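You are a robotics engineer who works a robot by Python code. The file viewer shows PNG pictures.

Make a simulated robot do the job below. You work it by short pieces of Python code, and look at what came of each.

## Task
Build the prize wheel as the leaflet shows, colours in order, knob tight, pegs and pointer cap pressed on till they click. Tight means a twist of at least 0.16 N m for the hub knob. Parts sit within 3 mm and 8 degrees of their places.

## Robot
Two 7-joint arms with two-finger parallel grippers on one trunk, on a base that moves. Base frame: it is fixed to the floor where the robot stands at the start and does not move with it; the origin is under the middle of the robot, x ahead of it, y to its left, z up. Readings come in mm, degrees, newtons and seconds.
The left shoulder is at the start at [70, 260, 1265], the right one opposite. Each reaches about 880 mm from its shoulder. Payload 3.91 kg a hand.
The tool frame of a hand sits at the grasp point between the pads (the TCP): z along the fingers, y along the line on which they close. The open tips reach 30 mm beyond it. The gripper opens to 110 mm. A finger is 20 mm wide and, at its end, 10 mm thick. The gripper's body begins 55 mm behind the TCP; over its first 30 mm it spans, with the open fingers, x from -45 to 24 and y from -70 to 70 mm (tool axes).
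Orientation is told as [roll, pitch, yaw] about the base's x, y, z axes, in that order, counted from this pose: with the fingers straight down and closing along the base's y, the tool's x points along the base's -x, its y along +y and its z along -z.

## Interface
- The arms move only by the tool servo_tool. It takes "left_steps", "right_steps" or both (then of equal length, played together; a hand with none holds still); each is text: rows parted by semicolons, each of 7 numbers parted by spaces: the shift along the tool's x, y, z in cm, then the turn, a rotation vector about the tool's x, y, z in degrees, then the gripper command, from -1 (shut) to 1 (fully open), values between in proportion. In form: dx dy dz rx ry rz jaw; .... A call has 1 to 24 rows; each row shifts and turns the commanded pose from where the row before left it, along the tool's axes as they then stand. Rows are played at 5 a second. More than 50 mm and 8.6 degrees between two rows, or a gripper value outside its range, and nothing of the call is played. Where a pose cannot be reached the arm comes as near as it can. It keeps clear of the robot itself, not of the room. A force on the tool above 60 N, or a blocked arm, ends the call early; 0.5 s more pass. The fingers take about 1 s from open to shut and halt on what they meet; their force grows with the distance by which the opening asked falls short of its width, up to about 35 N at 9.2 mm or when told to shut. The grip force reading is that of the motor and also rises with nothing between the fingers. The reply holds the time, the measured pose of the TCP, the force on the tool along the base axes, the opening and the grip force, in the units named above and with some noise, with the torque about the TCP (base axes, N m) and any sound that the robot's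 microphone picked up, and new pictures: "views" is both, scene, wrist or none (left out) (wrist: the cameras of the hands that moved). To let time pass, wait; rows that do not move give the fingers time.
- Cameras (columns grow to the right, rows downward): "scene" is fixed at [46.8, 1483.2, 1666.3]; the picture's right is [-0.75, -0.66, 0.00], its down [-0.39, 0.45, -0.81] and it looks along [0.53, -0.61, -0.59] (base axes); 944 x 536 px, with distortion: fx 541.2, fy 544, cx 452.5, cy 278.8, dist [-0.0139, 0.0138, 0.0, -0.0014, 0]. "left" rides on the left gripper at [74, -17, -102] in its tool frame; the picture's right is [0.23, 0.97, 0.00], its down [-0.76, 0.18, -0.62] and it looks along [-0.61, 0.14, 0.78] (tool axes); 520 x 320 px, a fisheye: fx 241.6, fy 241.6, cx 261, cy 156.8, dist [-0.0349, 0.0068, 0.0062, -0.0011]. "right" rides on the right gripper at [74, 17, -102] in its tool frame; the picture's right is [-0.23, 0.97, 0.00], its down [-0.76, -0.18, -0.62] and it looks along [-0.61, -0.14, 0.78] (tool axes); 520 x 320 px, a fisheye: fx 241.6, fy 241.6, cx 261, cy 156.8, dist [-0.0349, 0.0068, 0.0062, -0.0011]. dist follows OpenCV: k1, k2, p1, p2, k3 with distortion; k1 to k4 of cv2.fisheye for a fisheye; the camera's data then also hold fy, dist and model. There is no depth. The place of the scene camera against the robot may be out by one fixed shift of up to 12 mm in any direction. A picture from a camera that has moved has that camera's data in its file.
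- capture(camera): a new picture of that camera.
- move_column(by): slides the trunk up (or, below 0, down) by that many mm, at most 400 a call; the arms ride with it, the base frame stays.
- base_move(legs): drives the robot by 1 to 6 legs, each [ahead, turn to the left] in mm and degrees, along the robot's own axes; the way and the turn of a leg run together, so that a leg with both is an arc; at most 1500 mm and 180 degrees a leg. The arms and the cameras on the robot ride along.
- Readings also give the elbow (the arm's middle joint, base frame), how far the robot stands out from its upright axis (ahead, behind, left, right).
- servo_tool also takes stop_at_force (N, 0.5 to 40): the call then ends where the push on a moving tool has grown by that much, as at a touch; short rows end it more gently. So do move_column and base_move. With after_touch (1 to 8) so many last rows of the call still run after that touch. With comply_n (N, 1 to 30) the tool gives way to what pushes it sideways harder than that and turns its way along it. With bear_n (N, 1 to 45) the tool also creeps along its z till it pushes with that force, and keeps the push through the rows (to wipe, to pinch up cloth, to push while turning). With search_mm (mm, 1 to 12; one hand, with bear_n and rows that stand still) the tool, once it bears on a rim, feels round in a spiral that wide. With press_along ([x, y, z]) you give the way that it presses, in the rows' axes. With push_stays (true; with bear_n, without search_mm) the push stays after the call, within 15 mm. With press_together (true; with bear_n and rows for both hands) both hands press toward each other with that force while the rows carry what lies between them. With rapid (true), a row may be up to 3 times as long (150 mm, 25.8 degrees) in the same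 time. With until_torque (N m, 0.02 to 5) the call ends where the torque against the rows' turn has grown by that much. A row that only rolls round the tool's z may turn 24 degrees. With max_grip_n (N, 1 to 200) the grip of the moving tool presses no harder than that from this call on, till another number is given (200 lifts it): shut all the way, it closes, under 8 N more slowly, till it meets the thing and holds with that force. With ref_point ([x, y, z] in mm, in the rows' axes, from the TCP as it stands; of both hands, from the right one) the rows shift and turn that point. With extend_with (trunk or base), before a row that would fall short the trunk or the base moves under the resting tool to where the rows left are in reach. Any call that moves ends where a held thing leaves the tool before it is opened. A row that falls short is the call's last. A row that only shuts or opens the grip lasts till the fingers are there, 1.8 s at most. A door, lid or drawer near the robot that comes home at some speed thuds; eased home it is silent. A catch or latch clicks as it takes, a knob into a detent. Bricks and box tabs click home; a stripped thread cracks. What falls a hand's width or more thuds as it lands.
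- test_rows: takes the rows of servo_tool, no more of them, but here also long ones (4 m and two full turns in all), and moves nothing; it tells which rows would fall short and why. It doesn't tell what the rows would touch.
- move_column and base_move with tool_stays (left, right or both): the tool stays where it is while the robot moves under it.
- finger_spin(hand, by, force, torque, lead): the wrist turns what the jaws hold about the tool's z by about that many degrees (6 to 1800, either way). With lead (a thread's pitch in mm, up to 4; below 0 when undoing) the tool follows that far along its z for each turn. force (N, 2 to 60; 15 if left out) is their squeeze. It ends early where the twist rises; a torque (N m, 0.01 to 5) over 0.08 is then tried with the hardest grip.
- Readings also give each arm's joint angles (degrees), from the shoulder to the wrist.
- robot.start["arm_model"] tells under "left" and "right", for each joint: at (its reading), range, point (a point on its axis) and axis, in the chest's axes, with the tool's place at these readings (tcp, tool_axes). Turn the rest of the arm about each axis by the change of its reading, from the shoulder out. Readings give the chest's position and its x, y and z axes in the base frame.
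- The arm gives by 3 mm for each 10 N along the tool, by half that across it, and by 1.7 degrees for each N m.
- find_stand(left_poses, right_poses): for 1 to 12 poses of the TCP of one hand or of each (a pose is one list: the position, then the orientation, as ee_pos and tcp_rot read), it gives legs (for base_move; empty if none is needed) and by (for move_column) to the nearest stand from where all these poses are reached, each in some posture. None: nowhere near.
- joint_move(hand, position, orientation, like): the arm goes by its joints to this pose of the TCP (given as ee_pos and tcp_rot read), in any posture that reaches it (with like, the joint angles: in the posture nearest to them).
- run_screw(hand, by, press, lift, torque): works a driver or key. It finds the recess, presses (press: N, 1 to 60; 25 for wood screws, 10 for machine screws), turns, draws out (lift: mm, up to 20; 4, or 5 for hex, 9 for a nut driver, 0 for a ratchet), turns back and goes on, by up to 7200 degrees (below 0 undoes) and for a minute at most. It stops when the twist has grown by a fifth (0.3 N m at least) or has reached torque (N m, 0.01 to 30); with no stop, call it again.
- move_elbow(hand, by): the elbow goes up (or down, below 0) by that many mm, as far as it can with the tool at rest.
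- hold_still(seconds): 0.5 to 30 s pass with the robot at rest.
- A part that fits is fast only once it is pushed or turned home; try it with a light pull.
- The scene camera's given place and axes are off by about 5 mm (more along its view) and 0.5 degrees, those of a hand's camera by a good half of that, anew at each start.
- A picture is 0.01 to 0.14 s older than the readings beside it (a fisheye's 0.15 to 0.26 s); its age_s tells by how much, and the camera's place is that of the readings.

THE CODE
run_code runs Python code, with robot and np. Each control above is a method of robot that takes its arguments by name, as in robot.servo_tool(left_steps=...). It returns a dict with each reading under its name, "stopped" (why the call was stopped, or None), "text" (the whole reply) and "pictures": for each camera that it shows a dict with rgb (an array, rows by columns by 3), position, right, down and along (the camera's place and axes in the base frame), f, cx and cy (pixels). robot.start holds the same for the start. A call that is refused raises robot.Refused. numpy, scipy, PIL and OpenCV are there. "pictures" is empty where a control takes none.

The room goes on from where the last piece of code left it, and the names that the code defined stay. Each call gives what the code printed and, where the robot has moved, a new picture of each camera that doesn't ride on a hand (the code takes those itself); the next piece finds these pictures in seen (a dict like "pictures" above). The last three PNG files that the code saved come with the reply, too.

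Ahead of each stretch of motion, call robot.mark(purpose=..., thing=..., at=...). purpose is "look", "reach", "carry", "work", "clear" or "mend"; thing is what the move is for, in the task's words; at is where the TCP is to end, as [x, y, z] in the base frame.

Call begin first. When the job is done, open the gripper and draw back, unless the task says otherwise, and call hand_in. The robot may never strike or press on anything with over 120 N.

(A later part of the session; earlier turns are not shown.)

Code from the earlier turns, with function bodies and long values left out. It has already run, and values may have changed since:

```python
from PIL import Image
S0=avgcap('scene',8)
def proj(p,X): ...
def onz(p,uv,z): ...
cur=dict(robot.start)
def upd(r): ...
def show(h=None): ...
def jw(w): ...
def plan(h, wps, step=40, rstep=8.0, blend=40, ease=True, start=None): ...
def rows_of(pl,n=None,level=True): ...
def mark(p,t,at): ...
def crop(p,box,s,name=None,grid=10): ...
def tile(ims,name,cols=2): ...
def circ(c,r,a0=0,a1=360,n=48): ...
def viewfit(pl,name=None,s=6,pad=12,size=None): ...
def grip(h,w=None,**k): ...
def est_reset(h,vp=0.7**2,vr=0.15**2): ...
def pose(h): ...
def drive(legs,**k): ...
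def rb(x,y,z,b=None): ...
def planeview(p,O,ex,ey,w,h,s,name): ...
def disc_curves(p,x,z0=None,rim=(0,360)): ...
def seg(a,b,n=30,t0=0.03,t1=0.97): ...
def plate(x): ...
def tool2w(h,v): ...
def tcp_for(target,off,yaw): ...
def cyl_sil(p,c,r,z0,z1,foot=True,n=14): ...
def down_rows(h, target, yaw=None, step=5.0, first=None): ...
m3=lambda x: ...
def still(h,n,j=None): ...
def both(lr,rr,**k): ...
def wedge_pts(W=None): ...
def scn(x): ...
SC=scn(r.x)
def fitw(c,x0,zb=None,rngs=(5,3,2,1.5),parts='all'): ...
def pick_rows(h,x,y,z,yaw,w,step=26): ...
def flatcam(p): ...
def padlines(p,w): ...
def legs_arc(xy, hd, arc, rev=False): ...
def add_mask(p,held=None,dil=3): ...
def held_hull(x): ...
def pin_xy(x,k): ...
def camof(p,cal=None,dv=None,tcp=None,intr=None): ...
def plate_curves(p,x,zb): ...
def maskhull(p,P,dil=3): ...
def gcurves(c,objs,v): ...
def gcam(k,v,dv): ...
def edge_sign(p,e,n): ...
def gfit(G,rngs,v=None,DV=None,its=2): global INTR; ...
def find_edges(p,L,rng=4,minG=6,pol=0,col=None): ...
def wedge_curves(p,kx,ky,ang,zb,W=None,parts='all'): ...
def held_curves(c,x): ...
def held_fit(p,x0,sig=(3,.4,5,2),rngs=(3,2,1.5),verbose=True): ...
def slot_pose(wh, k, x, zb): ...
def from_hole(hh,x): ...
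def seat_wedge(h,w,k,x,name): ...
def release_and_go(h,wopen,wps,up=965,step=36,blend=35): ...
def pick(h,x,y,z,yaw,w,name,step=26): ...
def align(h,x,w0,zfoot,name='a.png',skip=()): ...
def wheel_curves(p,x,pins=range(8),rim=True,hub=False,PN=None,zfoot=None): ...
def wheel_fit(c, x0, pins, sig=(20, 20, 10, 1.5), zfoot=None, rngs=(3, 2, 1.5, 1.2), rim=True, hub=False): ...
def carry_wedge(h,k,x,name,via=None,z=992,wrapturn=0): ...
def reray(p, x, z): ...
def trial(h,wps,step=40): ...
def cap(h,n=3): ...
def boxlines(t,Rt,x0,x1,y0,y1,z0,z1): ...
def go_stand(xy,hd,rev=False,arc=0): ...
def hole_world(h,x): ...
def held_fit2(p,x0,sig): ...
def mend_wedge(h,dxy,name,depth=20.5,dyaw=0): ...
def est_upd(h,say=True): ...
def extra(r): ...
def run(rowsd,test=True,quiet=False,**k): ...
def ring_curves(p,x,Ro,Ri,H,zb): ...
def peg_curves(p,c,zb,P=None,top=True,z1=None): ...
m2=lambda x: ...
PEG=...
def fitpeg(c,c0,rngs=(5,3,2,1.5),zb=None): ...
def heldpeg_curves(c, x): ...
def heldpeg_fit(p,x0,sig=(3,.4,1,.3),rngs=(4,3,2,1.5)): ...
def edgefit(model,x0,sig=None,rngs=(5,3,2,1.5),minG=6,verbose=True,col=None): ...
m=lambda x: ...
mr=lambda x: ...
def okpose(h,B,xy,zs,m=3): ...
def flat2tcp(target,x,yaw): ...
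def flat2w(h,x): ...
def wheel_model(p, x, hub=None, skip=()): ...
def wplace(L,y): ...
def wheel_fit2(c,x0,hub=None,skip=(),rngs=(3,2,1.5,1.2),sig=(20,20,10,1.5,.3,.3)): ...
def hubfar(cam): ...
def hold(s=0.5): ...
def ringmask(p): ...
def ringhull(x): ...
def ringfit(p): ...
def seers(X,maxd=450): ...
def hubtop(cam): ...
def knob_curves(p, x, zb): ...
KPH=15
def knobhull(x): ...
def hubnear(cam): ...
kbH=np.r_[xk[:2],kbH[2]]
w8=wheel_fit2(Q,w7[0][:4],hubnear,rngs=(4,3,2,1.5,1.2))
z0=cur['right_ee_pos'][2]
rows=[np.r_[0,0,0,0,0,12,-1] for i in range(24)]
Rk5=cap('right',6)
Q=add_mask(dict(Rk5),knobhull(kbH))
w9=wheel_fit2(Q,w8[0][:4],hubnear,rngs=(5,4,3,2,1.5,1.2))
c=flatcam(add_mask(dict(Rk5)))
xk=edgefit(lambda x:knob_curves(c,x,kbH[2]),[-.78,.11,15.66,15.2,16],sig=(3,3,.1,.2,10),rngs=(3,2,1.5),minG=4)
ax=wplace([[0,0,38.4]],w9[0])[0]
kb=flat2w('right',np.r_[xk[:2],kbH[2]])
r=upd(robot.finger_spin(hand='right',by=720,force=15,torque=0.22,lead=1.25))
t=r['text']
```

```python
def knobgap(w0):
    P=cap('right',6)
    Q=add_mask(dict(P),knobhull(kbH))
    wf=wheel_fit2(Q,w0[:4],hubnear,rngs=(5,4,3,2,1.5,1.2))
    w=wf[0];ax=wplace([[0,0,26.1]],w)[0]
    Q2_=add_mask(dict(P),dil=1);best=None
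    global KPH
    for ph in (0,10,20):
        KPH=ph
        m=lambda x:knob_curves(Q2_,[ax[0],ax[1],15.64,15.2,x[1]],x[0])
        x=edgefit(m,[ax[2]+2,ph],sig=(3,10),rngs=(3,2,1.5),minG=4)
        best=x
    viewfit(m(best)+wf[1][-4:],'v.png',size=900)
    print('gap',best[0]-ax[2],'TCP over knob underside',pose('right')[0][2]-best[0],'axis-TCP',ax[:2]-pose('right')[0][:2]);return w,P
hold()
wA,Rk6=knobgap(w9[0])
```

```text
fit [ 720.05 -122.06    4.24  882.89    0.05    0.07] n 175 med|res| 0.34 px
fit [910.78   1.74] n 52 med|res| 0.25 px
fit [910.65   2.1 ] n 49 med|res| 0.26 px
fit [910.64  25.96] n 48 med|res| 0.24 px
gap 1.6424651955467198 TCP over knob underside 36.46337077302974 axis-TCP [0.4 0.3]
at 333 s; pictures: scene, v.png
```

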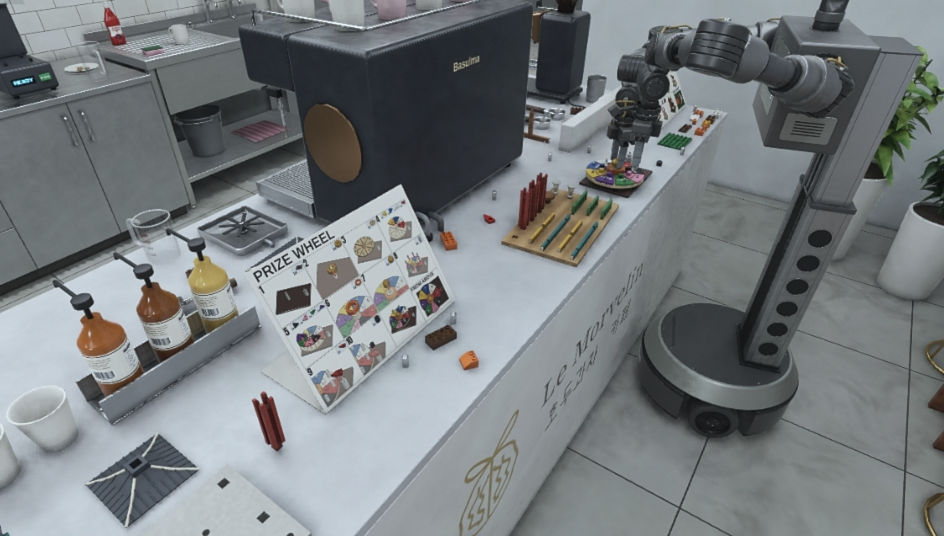

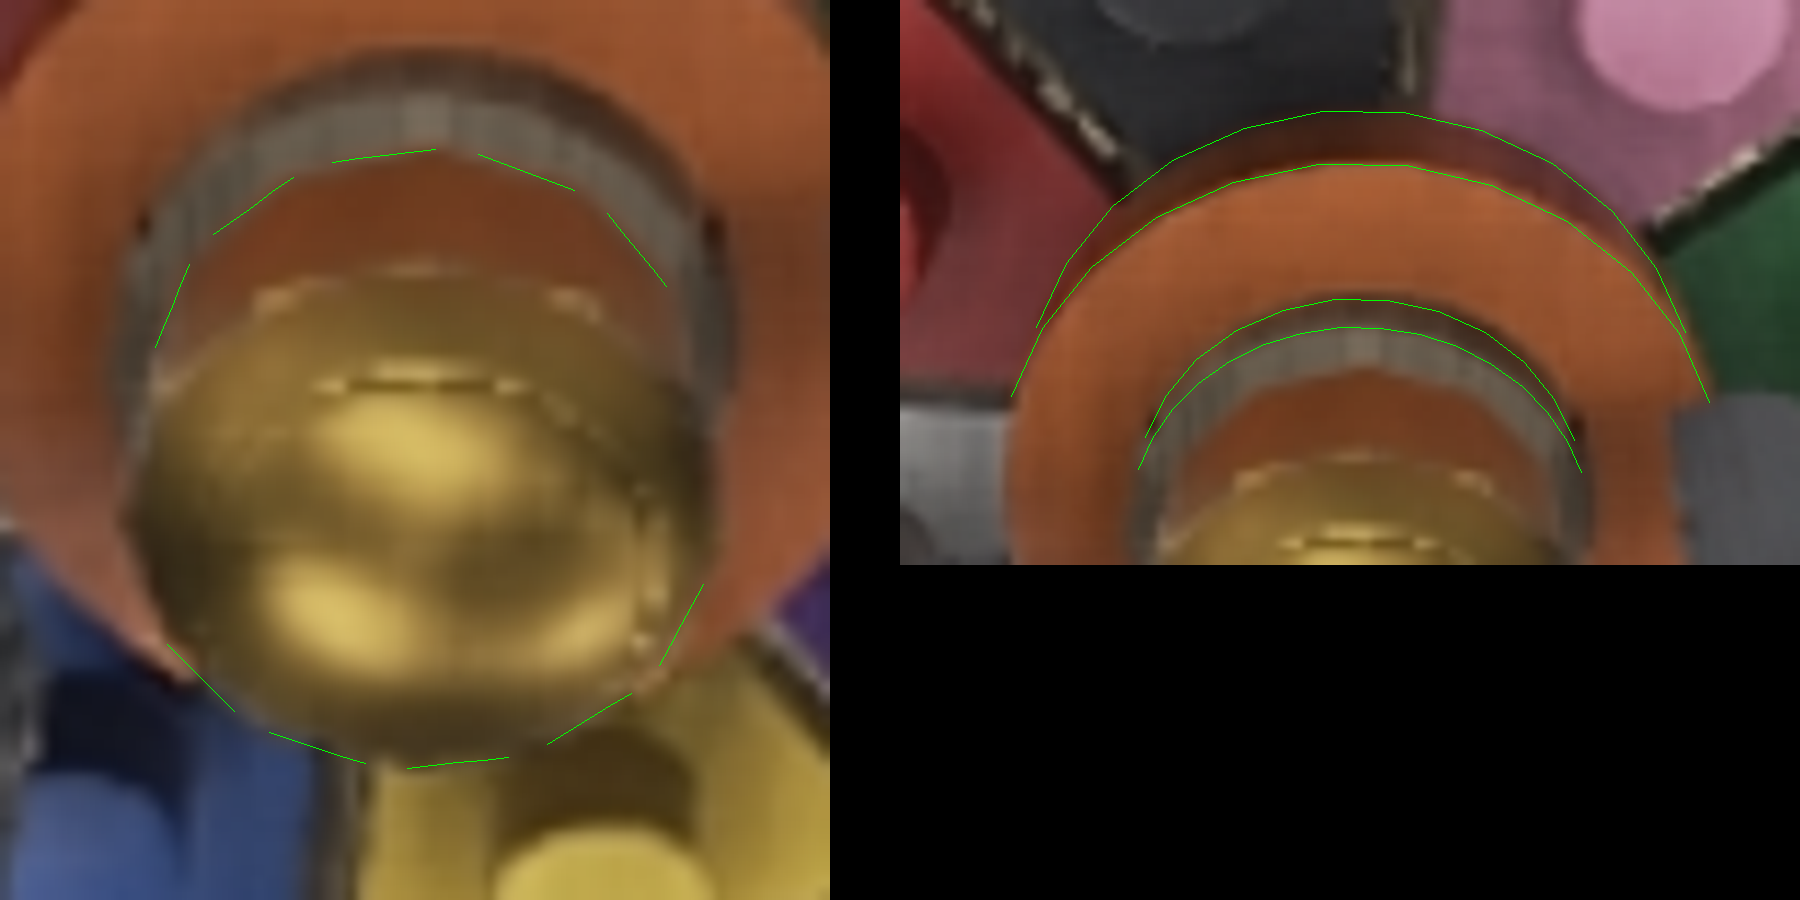

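```python
mark('work','hub knob',[719.7,-122.4,945.5])
r=upd(robot.finger_spin(hand='right',by=720,force=15,torque=0.22,lead=1.4));extra(r)
t=r['text'];print(t[-400:]);show('right')
est_reset('right',1.2**2,.18**2)
hold()
wB,Rk7=knobgap(wA)
```

```text
> fingers rolled: 413.0
  > strokes: 5
_elbow: [728.9, -346.4, 1293.5]
trunk travel left (down, up): [-772.0, 168.0]
robot x, y, heading: [258.8, -347.2, 21.6]
stands out: [610.0, 284.0, 570.0, 326.0]
chest position: [260.0, -347.8, 1261.3]
chest axes: [[0.931, 0.3651, -0.0002], [-0.3651, 0.931, -0.0002], [0.0001, 0.0002, 1.0]]
stops so far: 1
fingers rolled: 413.0
strokes: 5
stopped: the twist at the wrist rose to the torque asked for
right p [719.0, -121.5, 945.0] rot [0.0, 0.2, -143.2] F [0.8, 0.1, 0.0] T [0.01, -0.01, 0.0] w 47.9 0.1 q [97, -10, -114, 77, -67, 12, -17]
  t 376.6 base [258.8, -347.2, 21.6] chest z 1261.3 stopped the twist at the wrist rose to the torque asked for
fit [ 718.61 -122.12    4.05  882.62   -0.14   -0.03] n 195 med|res| 0.32 px
fit [909.62  -4.25] n 48 med|res| 0.29 px
fit [909.65  12.83] n 47 med|res| 0.33 px
fit [909.56  23.91] n 54 med|res| 0.29 px
gap 0.8445929846219542 TCP over knob underside 35.43725331766075 axis-TCP [-0.43 -0.56]
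at 377 s; pictures: scene, v.png
```

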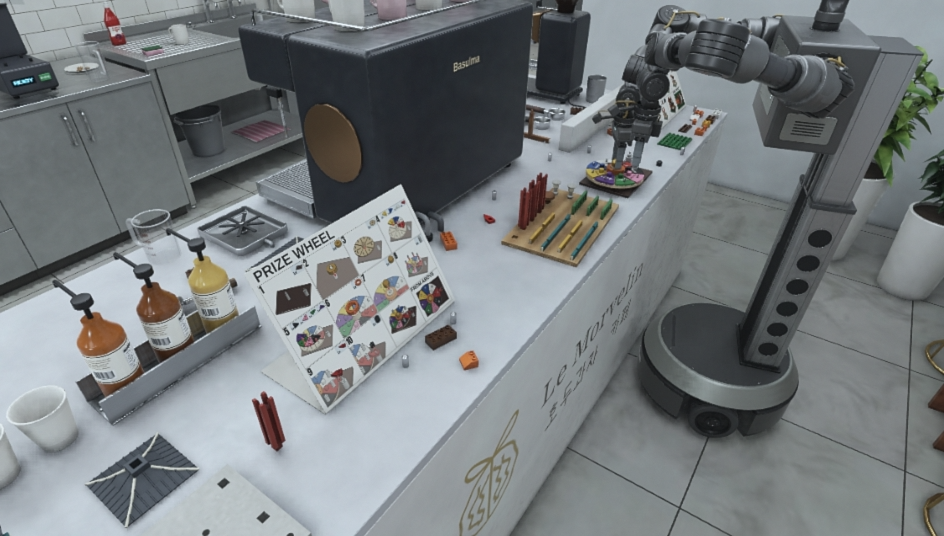

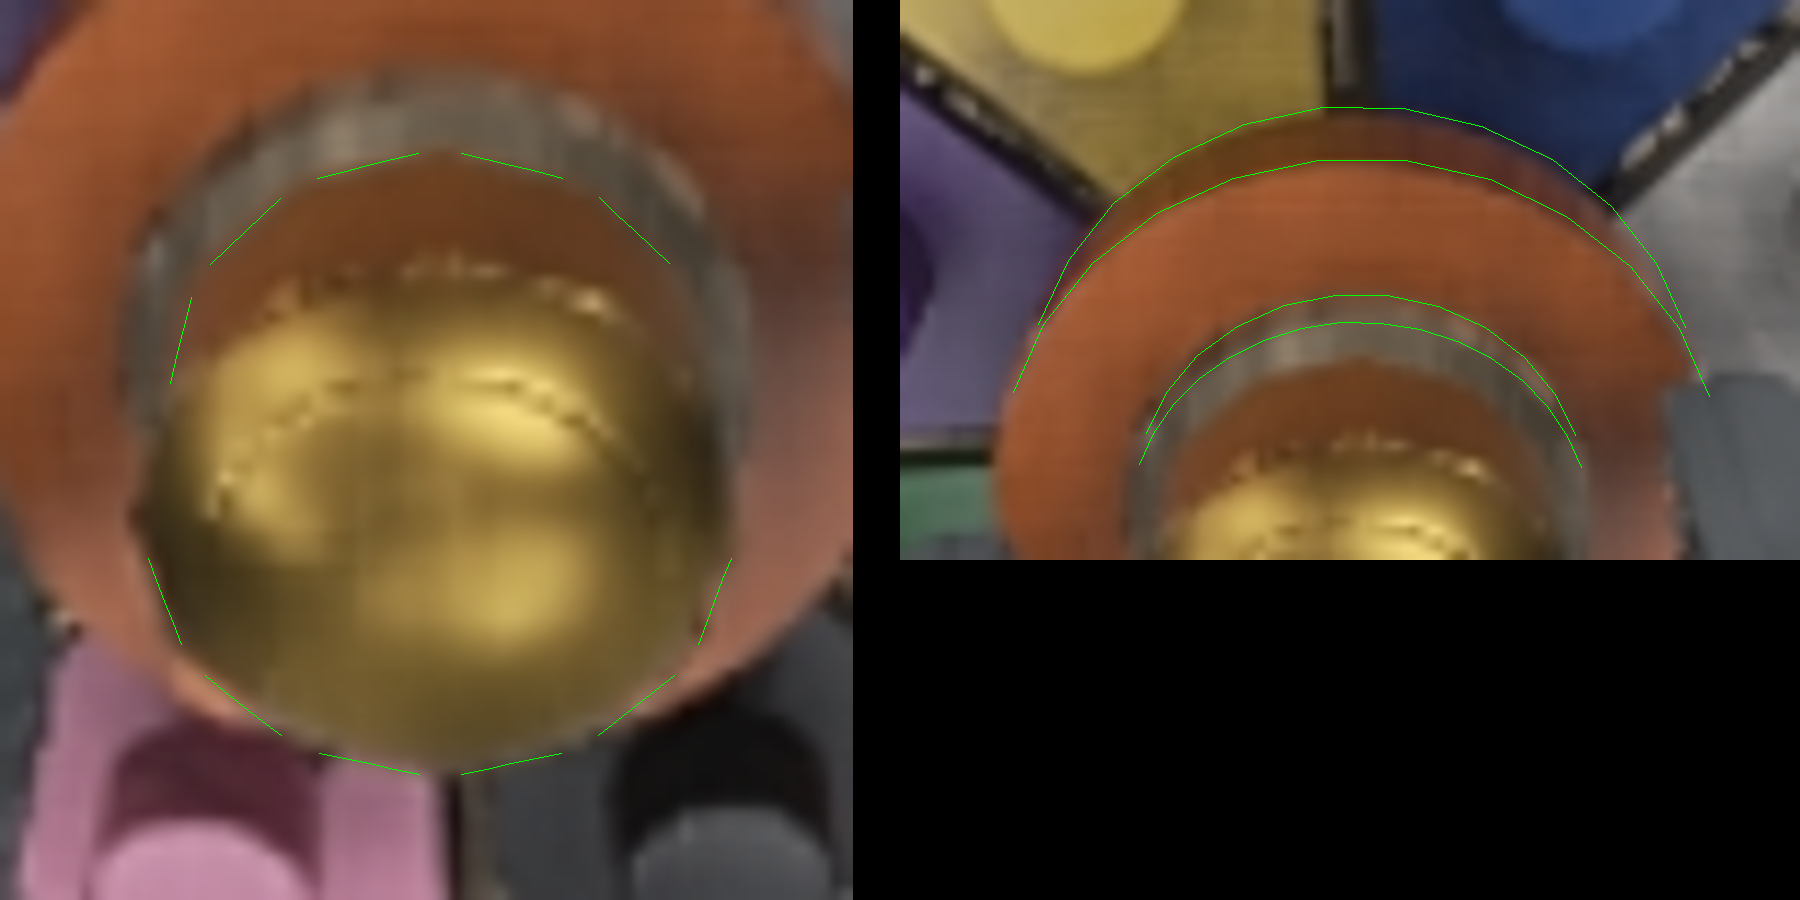

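```python
def tq(n=4):
    T=[]
    for i in range(n):
        hold();T.append(cur['right_ft_torque'])
    return np.mean(T,0).round(3)
mark('work','hub knob',[719,-121.5,945])
r=grip('right',max_grip_n=200)
T0=np.array(cur['right_ft_torque']);y0=cur['right_tcp_rot'][2];print('after shut',T0,y0)
```

```text
innov right [0.1 0.1 0.9] [-0.08 -0.06 -0.  ]
right p [719.1, -121.4, 945.9] rot [0.1, 0.2, -143.2] F [0.6, -0.1, 1.2] T [0.03, 0.01, 0.01] w 30.5 35.1 q [97, -10, -114, 77, -67, 12, -17]
  t 377.9 base [258.8, -347.2, 21.6] chest z 1261.4 stopped None
after shut [0.03 0.01 0.01] -143.2
at 378 s; pictures: scene
```

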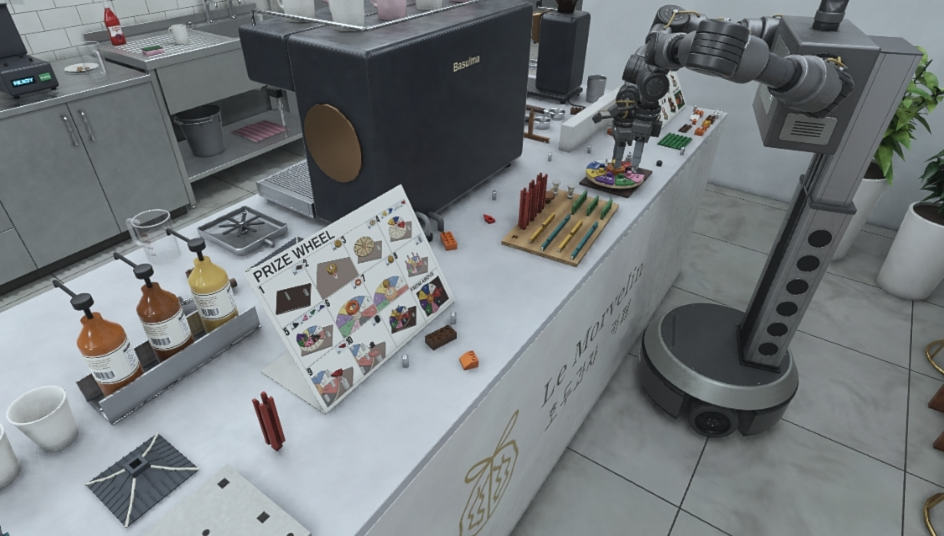

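```python
rows=[np.r_[0,0,0,0,0,0.7,-1] for i in range(24)]
r=run({'right':rows},test=False,until_torque=0.2)
print(r['stopped']);print(cur['right_ft_torque'],cur['right_tcp_rot'],y0, r['text'][-250:])
```

```text
right p [719.2, -121.4, 945.9] rot [0.2, 0.3, -143.6] F [-0.4, -0.9, 1.0] T [-0.03, 0.03, -0.07] w 30.5 35.1 q [97, -10, -114, 77, -67, 12, -17]
  t 378.9 base [258.8, -347.3, 21.6] chest z 1261.4 stopped stopped in row 3 (right hand): the torque grew by the amount asked; the commanded pose is now the measured one
stopped in row 3 (right hand): the torque grew by the amount asked; the commanded pose is now the measured one
[-0.03, 0.03, -0.07] [0.2, 0.3, -143.6] -143.2  position: [261.7, -349.5, 1261.4]
chest axes: [[0.931, 0.3651, -0.0001], [-0.3651, 0.931, -0.0001], [0.0001, 0.0002, 1.0]]
stops so far: 1
stopped in row 3 (right hand): the torque grew by the amount asked; the commanded pose is now the measured one
at 379 s; pictures: scene
```

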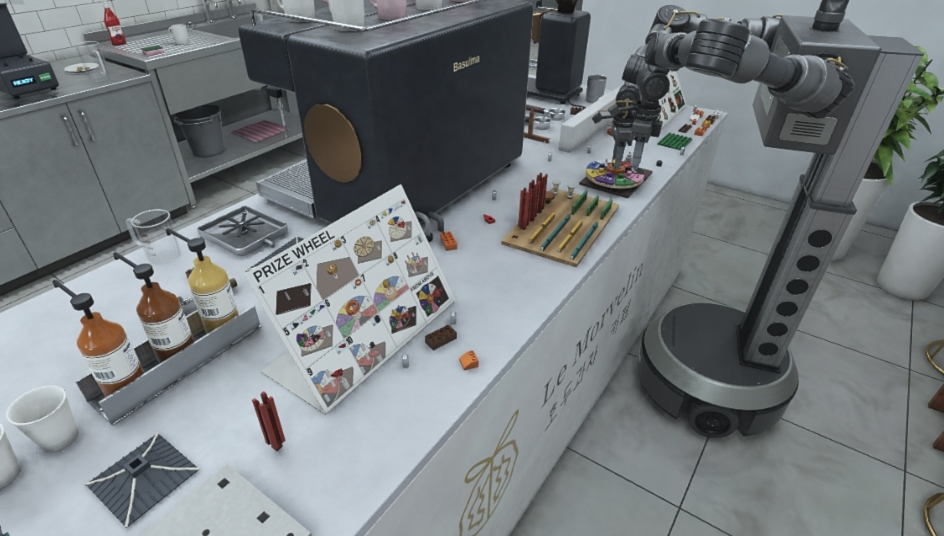

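```python
WH=np.array([718.9,-122.0,4.2,882.8])
PGL=np.array([-0.25,-0.2,-43.3])
pk=pin_xy(WH,3);tgL=flat2tcp([pk[0],pk[1],WH[3]+17.6+4],PGL,190);print(tgL)
mark('clear','hub knob',[719,-121.5,1000])
grip('right',40,quiet=True)
p0=pose('right')[0];F=PEG['F']
rr=rows_of(plan('right',[([p0[0],p0[1],975],216.4,jw(40)),([p0[0]+20,p0[1]-15,1002],212,jw(38)),([F[0]-8,F[1]+8,1000],187,jw(30)),([F[0],F[1],937],185,jw(30))],step=36,blend=30))
lr=rows_of(plan('left',[([tgL[0]-10,tgL[1]+20,1010],190,None),(tgL,190,None)],step=26,blend=40))
lr=still('left',5)+lr
print(len(rr),len(lr))
mark('carry','peg',tgL)
r=both(lr,rr)
hold()
Lp=cap('left',6);Rp=cap('right',6)
tile([Image.fromarray(Lp['rgb']).resize((936,576),Image.BICUBIC),Image.fromarray(Rp['rgb']).resize((936,576),Image.BICUBIC)],'v.png',1)
```

```text
[660.82 -71.45 947.7 ]
  innov right [ 0.   0.3 -0.3] [-0.  -0.   0.1]
11 15
  innov left [ 3.1 -0.5  1.7] [-0.3  -0.05 -0.  ]
  innov right [ 1.8  0.  -1.5] [0.19 0.12 0.1 ]
left p [663.9, -71.9, 949.4] rot [0.3, 0.0, -170.0] F [-0.4, -0.4, 0.3] T [-0.05, 0.06, 0.01] w 12.7 34.7 q [100, 14, -115, 107, -66, 3, -10]
right p [908.1, -289.8, 935.5] rot [-0.2, -0.1, -174.9] F [0.0, 0.9, 0.6] T [0.01, 0.01, 0.0] w 30.4 0.0 q [96, 13, -119, 68, -66, 15, -17]
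  t 383.0 base [258.8, -347.2, 21.6] chest z 1261.1 stopped None
at 384 s; pictures: scene, v.png
```

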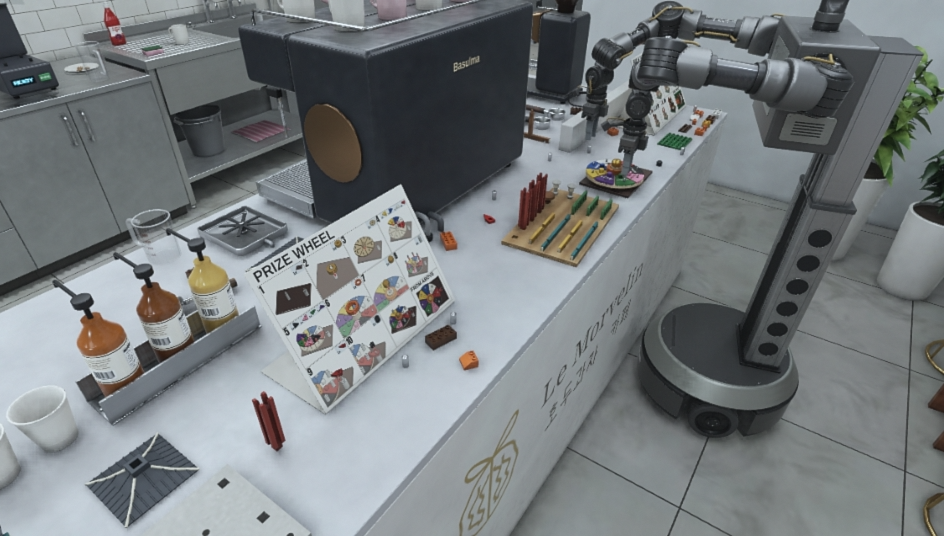

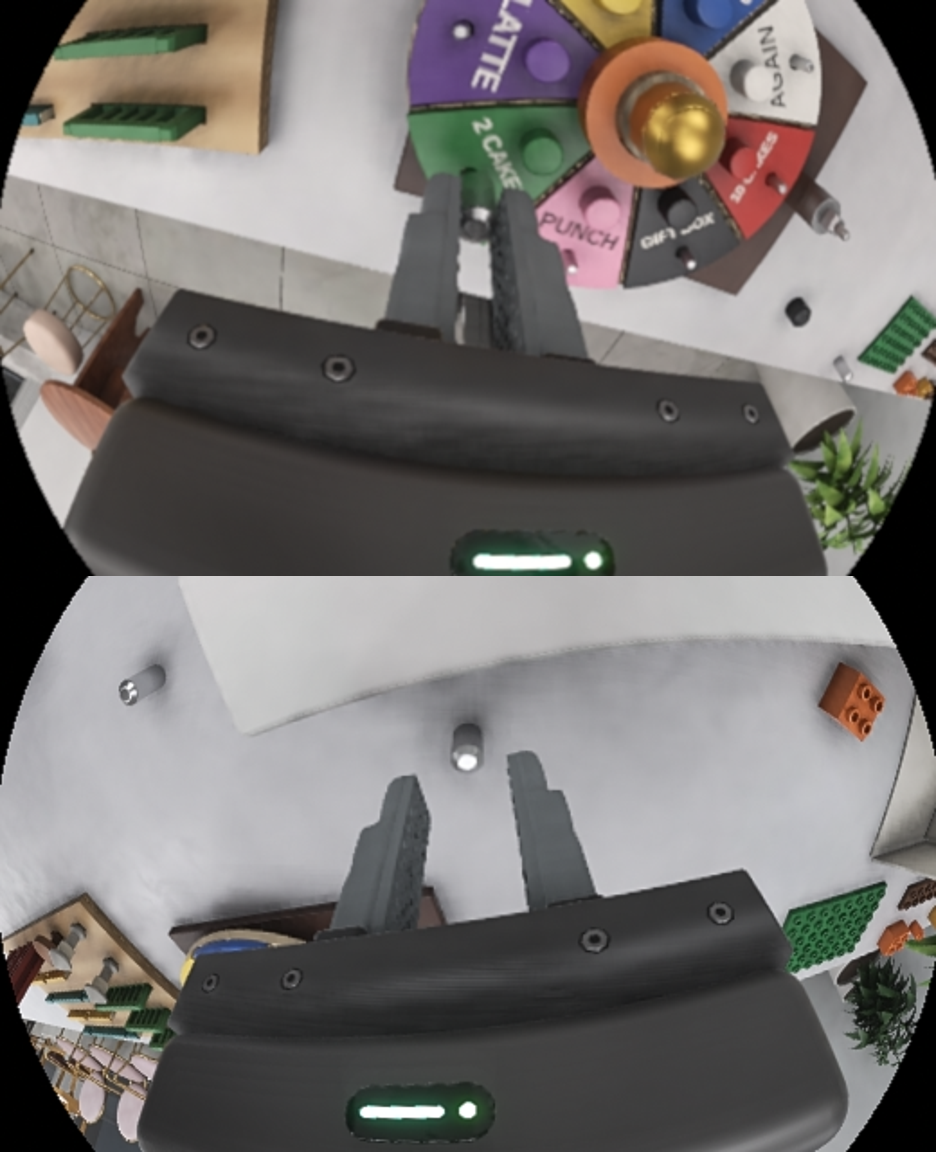

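```python
def peghull(x): return [np.vstack([circ([x[0],x[1],x[2]],7.1,0,360,16),circ([x[0],x[1],x[2]+28],7.1,0,360,16)])]
def ringcur(cam):
    a=np.degrees(np.arctan2(cam[1],cam[0]));return [circ([0,0,20.4],29,a+100,a+260,12),circ([0,0,6.3],29,a-70,a+70,12)]
def peg_align(h,P,k,x0,w0,view=True,rngs=(5,4,3,2,1.5,1.2)):
    xp,cv=heldpeg_fit(P,[x0[0],x0[1],x0[2],0],sig=(3,.4,.05,.02))
    Q=add_mask(dict(P),peghull(xp))
    # hide what stands on the wheel: the gold knob
    wf=wheel_fit2(Q,w0[:4],None,skip=(),rngs=rngs)
    w=wf[0];a=np.radians(45*k);pt=wplace([[77*np.cos(a),77*np.sin(a),17.6]],w)[0];pb=flat2w(h,xp)
    if view:
        viewfit(wf[1],'v.png',size=1100);viewfit(cv,'v2.png',size=500)
    print('pin top',pt,'peg underside',pb,'diff',pt-pb);return pt-pb,xp[:3],w
dL,xpL,wC=peg_align('left',Lp,3,PGL,WH)
f=fitpeg(add_mask(dict(Rp)),PEG['F']);e=fitpeg(add_mask(dict(Rp)),PEG['E'])
for z in (900,915,930,945): print(z,onz(Rp,(247/1.8,(735-576)/1.8),z), proj(SC,onz(Rp,(247/1.8,(735-576)/1.8),z)))
crop(S0,(545,105,605,165),10,'v3.png')
```

```text
fit [ -0.79  -0.25 -43.3   -0.  ] n 50 med|res| 0.53 px
fit [ 717.37 -121.23    4.2   881.75   -0.03   -0.14] n 98 med|res| 0.22 px
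pin top [659.03 -70.91 899.18] peg underside [660.75 -71.96 904.77] diff [-1.72  1.05 -5.59]
fit [ 902.28 -289.03] n 66 med|res| 0.25 px
fit [ 974.48 -132.36] n 65 med|res| 0.19 px
900 [[ 940.55 -211.    900.  ]] [[571.21 142.09]]
915 [[ 945.01 -220.64  915.  ]] [[572.07 137.01]]
930 [[ 949.46 -230.28  930.  ]] [[572.93 131.92]]
945 [[ 953.91 -239.92  945.  ]] [[573.78 126.83]]
at 384 s; pictures: v.png, v2.png, v3.png
```

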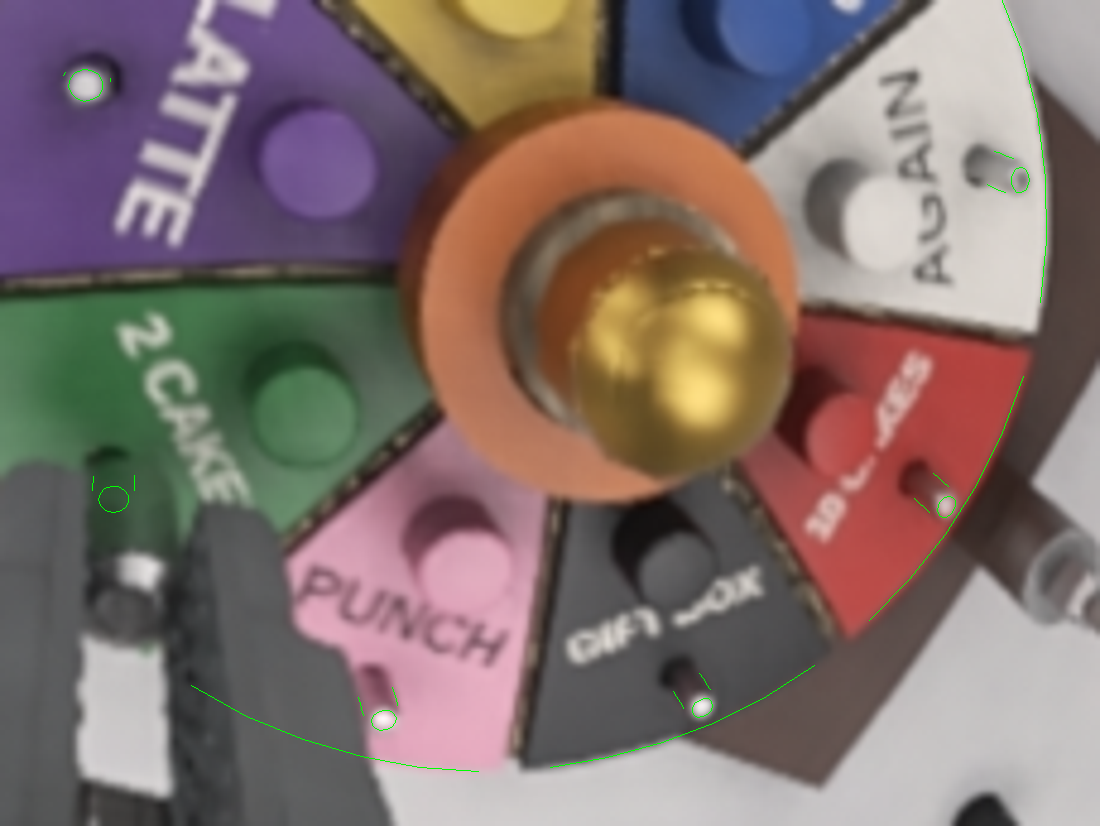

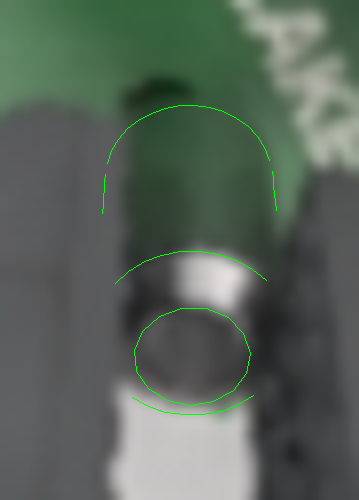

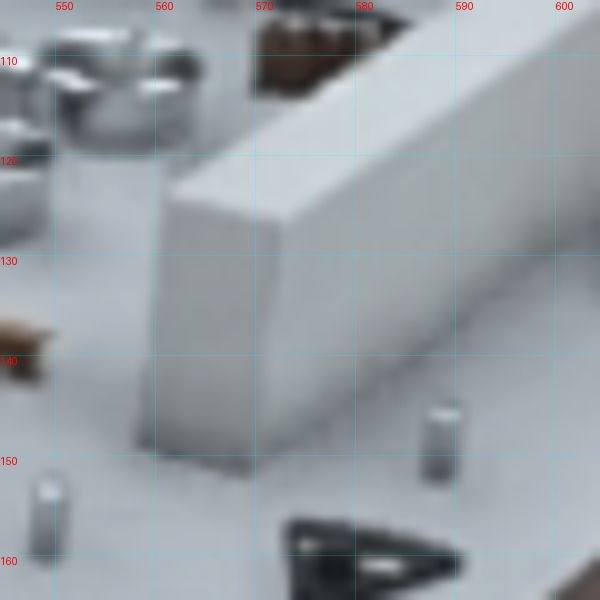

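```python
PEG['F']=f[:2];PEG['E']=(e[:2]*2+PEG['E'])/3
PGL=np.array([-0.45,-0.22,-43.3])
a=np.radians(135);pt=wplace([[77*np.cos(a),77*np.sin(a),17.6]],wC)[0];d=pt-flat2w('left',PGL);print(d)
p0=pose('left')[0];f1=p0+[d[0],d[1],d[2]+3]
mark('reach','peg',[f[0],f[1],892.5])
lr=down_rows('left',f1)
rr=rows_of(plan('right',[([f[0],f[1],892.5],185,jw(28))],step=20))
r=both(lr,rr)
if cur['right_contact_force'][2]<4: grip('right')
hold()
Lp2=cap('left',8);Rp2=cap('right',6)
xr,cv=heldpeg_fit(Rp2,[0,0,848-pose('right')[0][2],0],sig=(3,.4,.05,.02));viewfit(cv,'v3.png',size=500);PGR=xr[:3]
dL,xpL,wC=peg_align('left',Lp2,3,PGL,wC,rngs=(3,2,1.5,1.2))
```

```text
[-2.04  0.96 -5.59]
  innov left [ 0.4 -0.9  2.5] [-0.3  -0.05 -0.  ]
  innov right [-0.3  0.5 -0.9] [0.18 0.22 0.1 ]
left p [659.8, -71.5, 948.0] rot [0.3, 0.0, -170.0] F [-1.3, -0.8, -0.5] T [-0.02, -0.01, 0.05] w 12.7 34.9 q [99, 14, -115, 107, -66, 2, -10]
right p [902.0, -288.5, 891.6] rot [-0.2, -0.2, -174.9] F [-0.5, -0.5, 0.0] T [-0.03, 0.0, 0.0] w 28.4 0.0 q [91, 12, -120, 65, -63, 13, -18]
  t 384.8 base [258.8, -347.2, 21.6] chest z 1261.1 stopped None
  innov right [ 0.   0.5 -0.8] [0.13 0.16 0.07]
right p [902.2, -288.4, 891.4] rot [-0.2, -0.2, -174.9] F [-0.2, 0.2, 0.3] T [0.01, 0.01, -0.01] w 12.6 34.3 q [91, 12, -120, 65, -63, 13, -18]
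  t 385.5 base [258.8, -347.2, 21.6] chest z 1261.1 stopped None
fit [ -0.59   0.53 -44.01   0.  ] n 50 med|res| 0.71 px
fit [ -0.49  -0.14 -43.3   -0.  ] n 52 med|res| 0.51 px
fit [ 717.98 -121.55    4.17  882.14   -0.01   -0.15] n 105 med|res| 0.21 px
pin top [659.68 -71.2  899.57] peg underside [659.06 -71.04 902.71] diff [ 0.62 -0.15 -3.13]
at 386 s; pictures: scene, v3.png, v.png, v2.png
```

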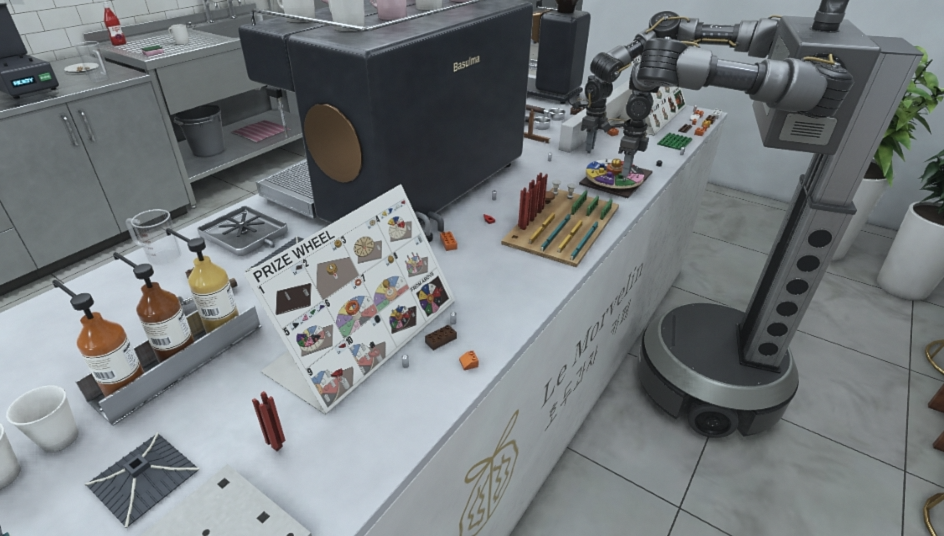

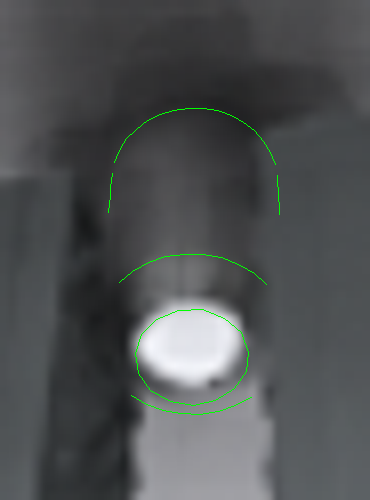

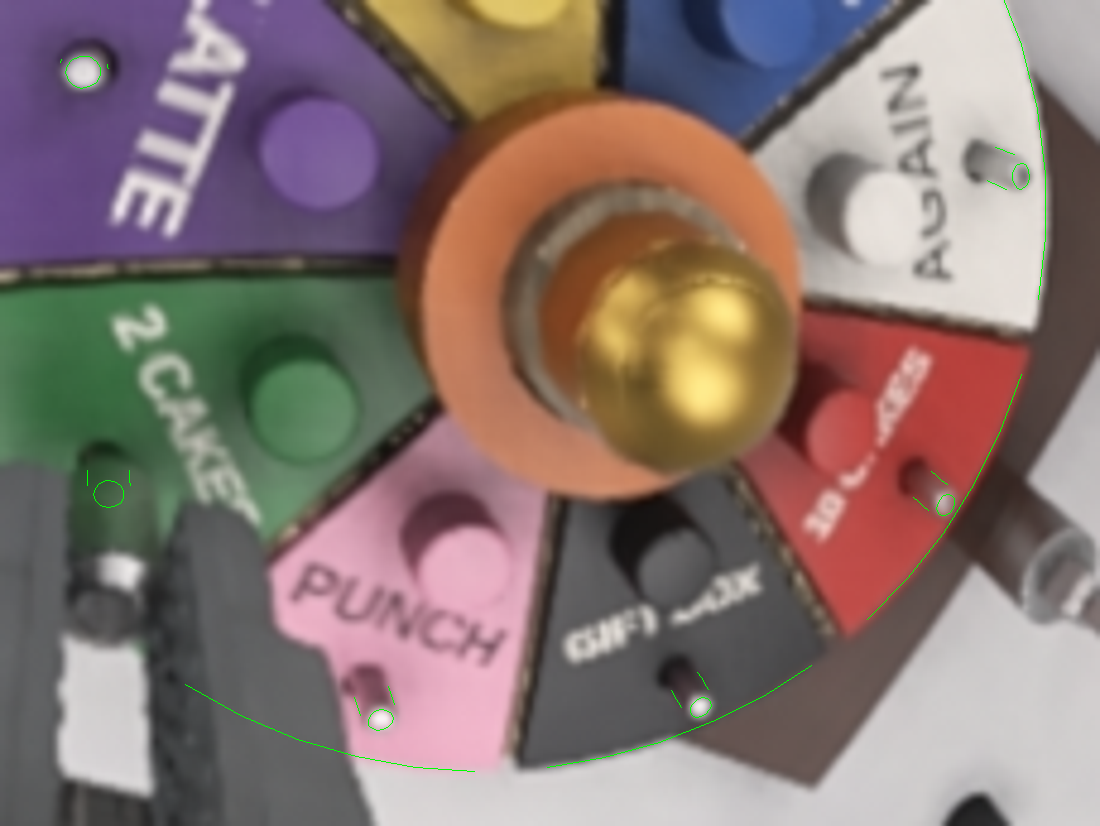

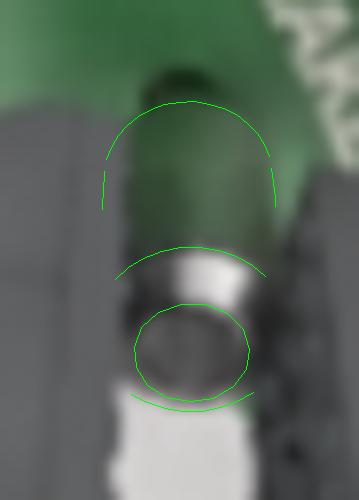

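```python
def peg_down(h,d,stop=5,extra_=1.5,step=2.5):
    p0,R0=pose(h);f1=p0+[d[0],d[1],-0.7];tg=np.r_[f1[:2],p0[2]+d[2]-11.3-extra_]
    rows=rows_of(plan(h,[(f1,None,None)],step=5,ease=False))[:]
    rows+=rows_of(plan(h,[(tg,None,None)],step=step,ease=False,start=(f1,R0)),level=False)
    z0=cur[h+'_ee_pos'][2];mark('work','peg',tg+[0,0,extra_])
    r=run({h:rows+still(h,2)},stop_at_force=stop)
    print('on the pin by %.1f of 11.3'%(z0-cur[h+'_ee_pos'][2]+d[2]),[l for l in r['text'].split('\n') if 'sound' in l or 'click' in l]);return z0+d[2]
zpinL=peg_down('left',[0.45,-0.1,dL[2]])
```

```text
innov left [-0.2 -0.7  0. ] [-0.3  -0.05 -0.  ]
left p [659.8, -71.6, 936.6] rot [0.3, 0.0, -170.0] F [-1.0, -0.3, 1.5] T [-0.04, 0.0, -0.02] w 12.7 34.8 q [99, 14, -117, 106, -64, 2, -10]
  t 388.2 base [258.8, -347.2, 21.6] chest z 1261.9 stopped stopped in row 8 (left hand): the force on the tool changed by as much as was asked; the commanded pose now lies on the row's line, as far along as the tool got
on the pin by 8.3 of 11.3 []
at 388 s; pictures: scene
```

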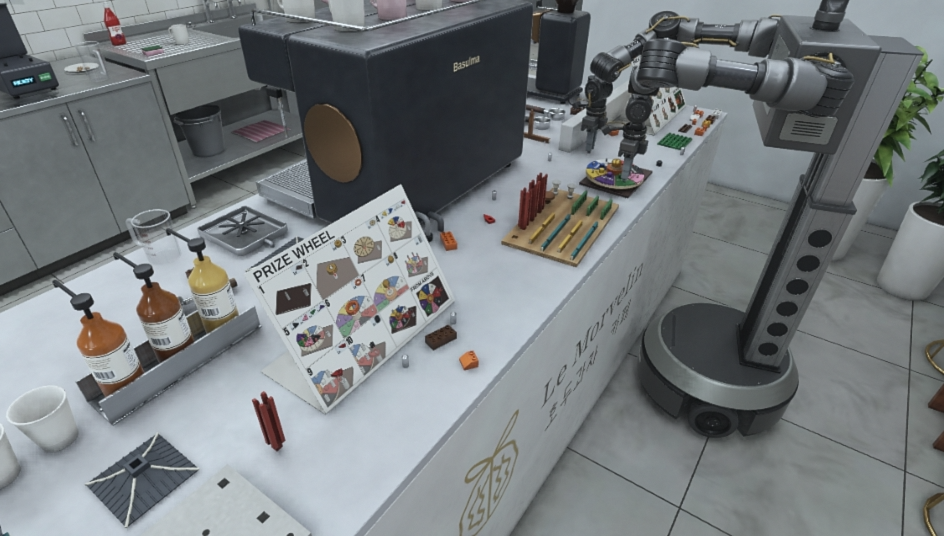

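```python
rows=[np.r_[0,0,0.12,0,0,0,-1] for i in range(9)]+still('left',2)
r=run({'left':rows},test=False,stop_at_force=20)
print('on the pin by %.1f'%(zpinL-cur['left_ee_pos'][2]));print(r['text'][-450:])
```

```text
> heard: snap
  innov left [-0.2 -1.4  5.2] [ 0.32 -0.45 -0.1 ]
left p [659.7, -72.5, 931.0] rot [-0.2, 0.5, -170.1] F [0.0, -0.9, 11.6] T [-0.02, -0.02, -0.03] w 12.7 34.8 q [98, 13, -117, 106, -64, 0, -10]
  t 390.5 base [258.8, -347.3, 21.6] chest z 1262.6 stopped None
on the pin by 13.9
t_joint angles: [90.9, 11.8, -119.6, 65.1, -63.2, 12.9, -17.6]
right_elbow: [788.7, -479.1, 1253.0]
left joints allow a turn about the tool's z of: [170.0, -180.0]
trunk travel left (down, up): [-771.0, 169.0]
robot x, y, heading: [258.8, -347.3, 21.6]
stands out: [712.0, 284.0, 388.0, 395.0]
chest position: [259.8, -349.7, 1262.6]
chest axes: [[0.931, 0.3651, 0.0008], [-0.3651, 0.931, 0.0003], [-0.0006, -0.0005, 1.0]]
heard: snap
stops so far: 1
at 391 s; pictures: scene
```

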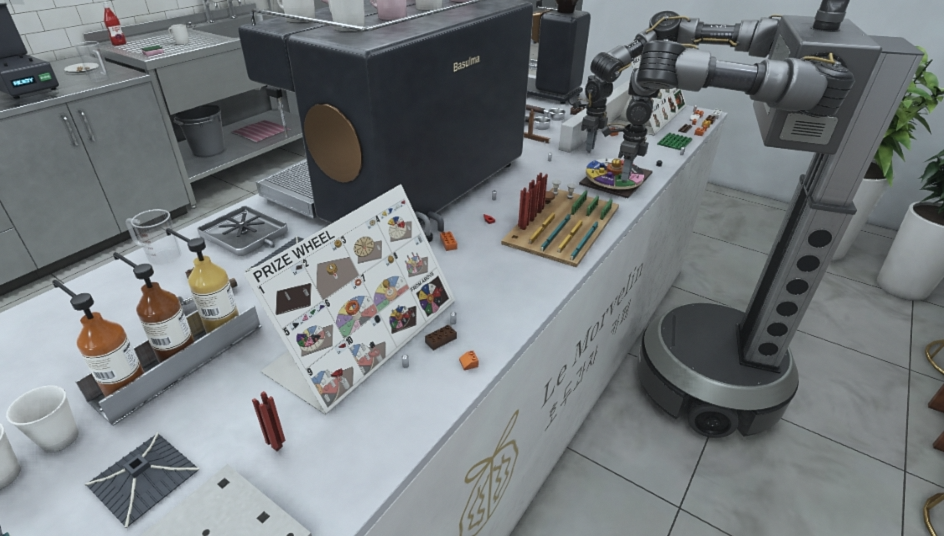

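```python
rows=[np.r_[0,0,-0.36,0,0,0,-1] for i in range(3)]+still('left',2)
r=run({'left':rows},test=False)
print('on the pin by %.1f'%(zpinL-cur['left_ee_pos'][2]),cur['left_mean force'])
Lp3=cap('left',6)
dL,xpL,wD=peg_align('left',Lp3,3,PGL,wC,rngs=(4,3,2,1.5,1.2))
```

```text
innov left [ 1.1 -0.9 -2.1] [ 0.31  0.02 -0.09]
left p [660.9, -72.4, 935.8] rot [-0.3, 0.1, -170.1] F [1.1, -0.3, -1.6] T [-0.01, 0.0, -0.01] w 12.7 35.0 q [98, 13, -117, 107, -64, 1, -10]
  t 391.6 base [258.8, -347.2, 21.6] chest z 1261.8 stopped None
on the pin by 9.1 [0.9, -1.2, -1.71]
fit [ -0.91  -0.55 -43.3    0.  ] n 48 med|res| 0.55 px
fit [ 718.68 -121.5     4.79  884.81   -0.11    0.36] n 105 med|res| 0.18 px
pin top [659.99 -71.76 902.68] peg underside [659.31 -72.32 894.18] diff [0.68 0.56 8.5 ]
at 392 s; pictures: scene, v.png, v2.png
```

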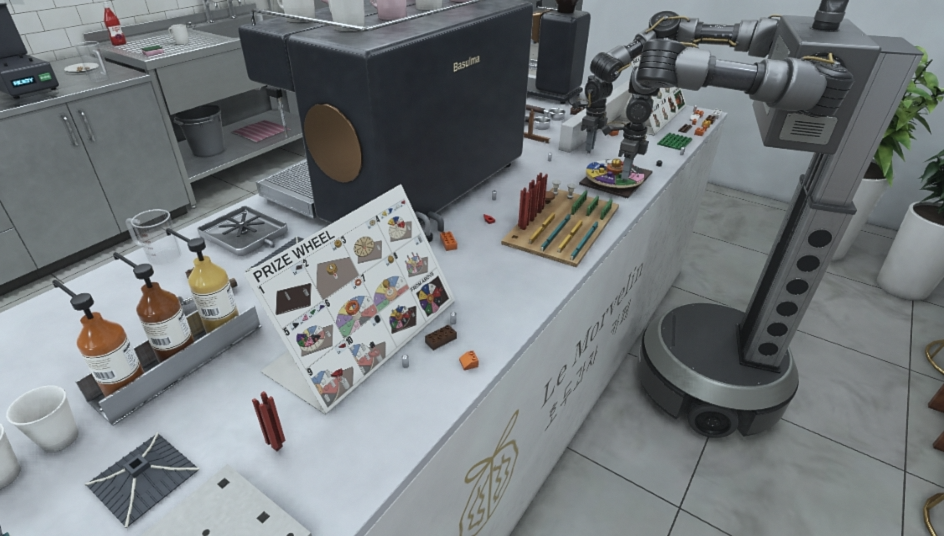

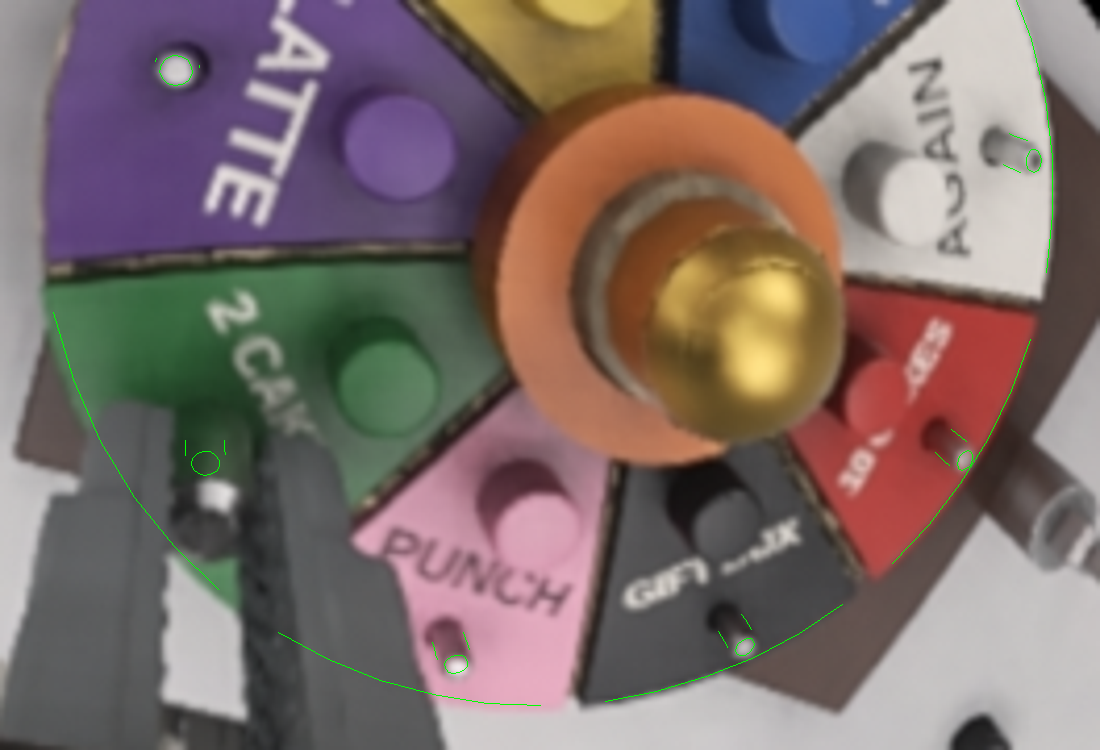

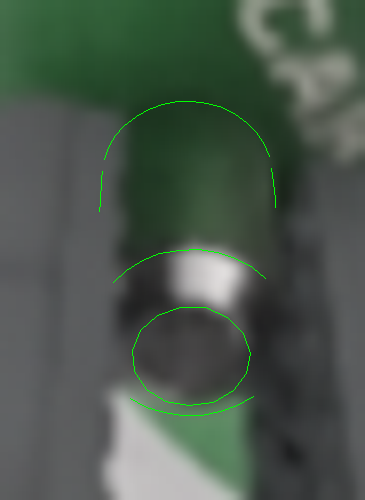

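```python
hold()
Lp3=cap('left',8)
Q=add_mask(dict(Lp3),peghull(PGL))
wf=wheel_fit2(Q,wD[:4],None,rngs=(4,3,2,1.5,1.2),sig=(20,20,10,3,3,3))
a=np.radians(135);pt=wplace([[77*np.cos(a),77*np.sin(a),17.6]],wf[0])[0];print(pt,flat2w('left',PGL),pose('left')[0],cur['left_ee_pos'],cur['left_mean force'])
Q=add_mask(dict(Lp2),peghull(PGL))
wf=wheel_fit2(Q,wC[:4],None,rngs=(4,3,2,1.5,1.2),sig=(20,20,10,3,3,3));print(wplace([[77*np.cos(a),77*np.sin(a),17.6]],wf[0])[0])
tile([crop(Lp2,(245,85,285,140),12),crop(Lp3,(245,85,285,140),12)],'v.png',2)
```

```text
fit [ 718.68 -121.21    4.73  885.36    0.67    0.89] n 106 med|res| 0.23 px
[660.21 -71.67 904.45] [659.74 -71.95 894.1 ] [660.1  -71.69 937.4 ] [660.9, -72.4, 935.8] [0.4, -0.43, -1.35]
fit [ 718.   -121.53    4.17  882.19    0.     -0.25] n 106 med|res| 0.21 px
[659.66 -71.19 899.54]
at 392 s; pictures: scene, v.png
```

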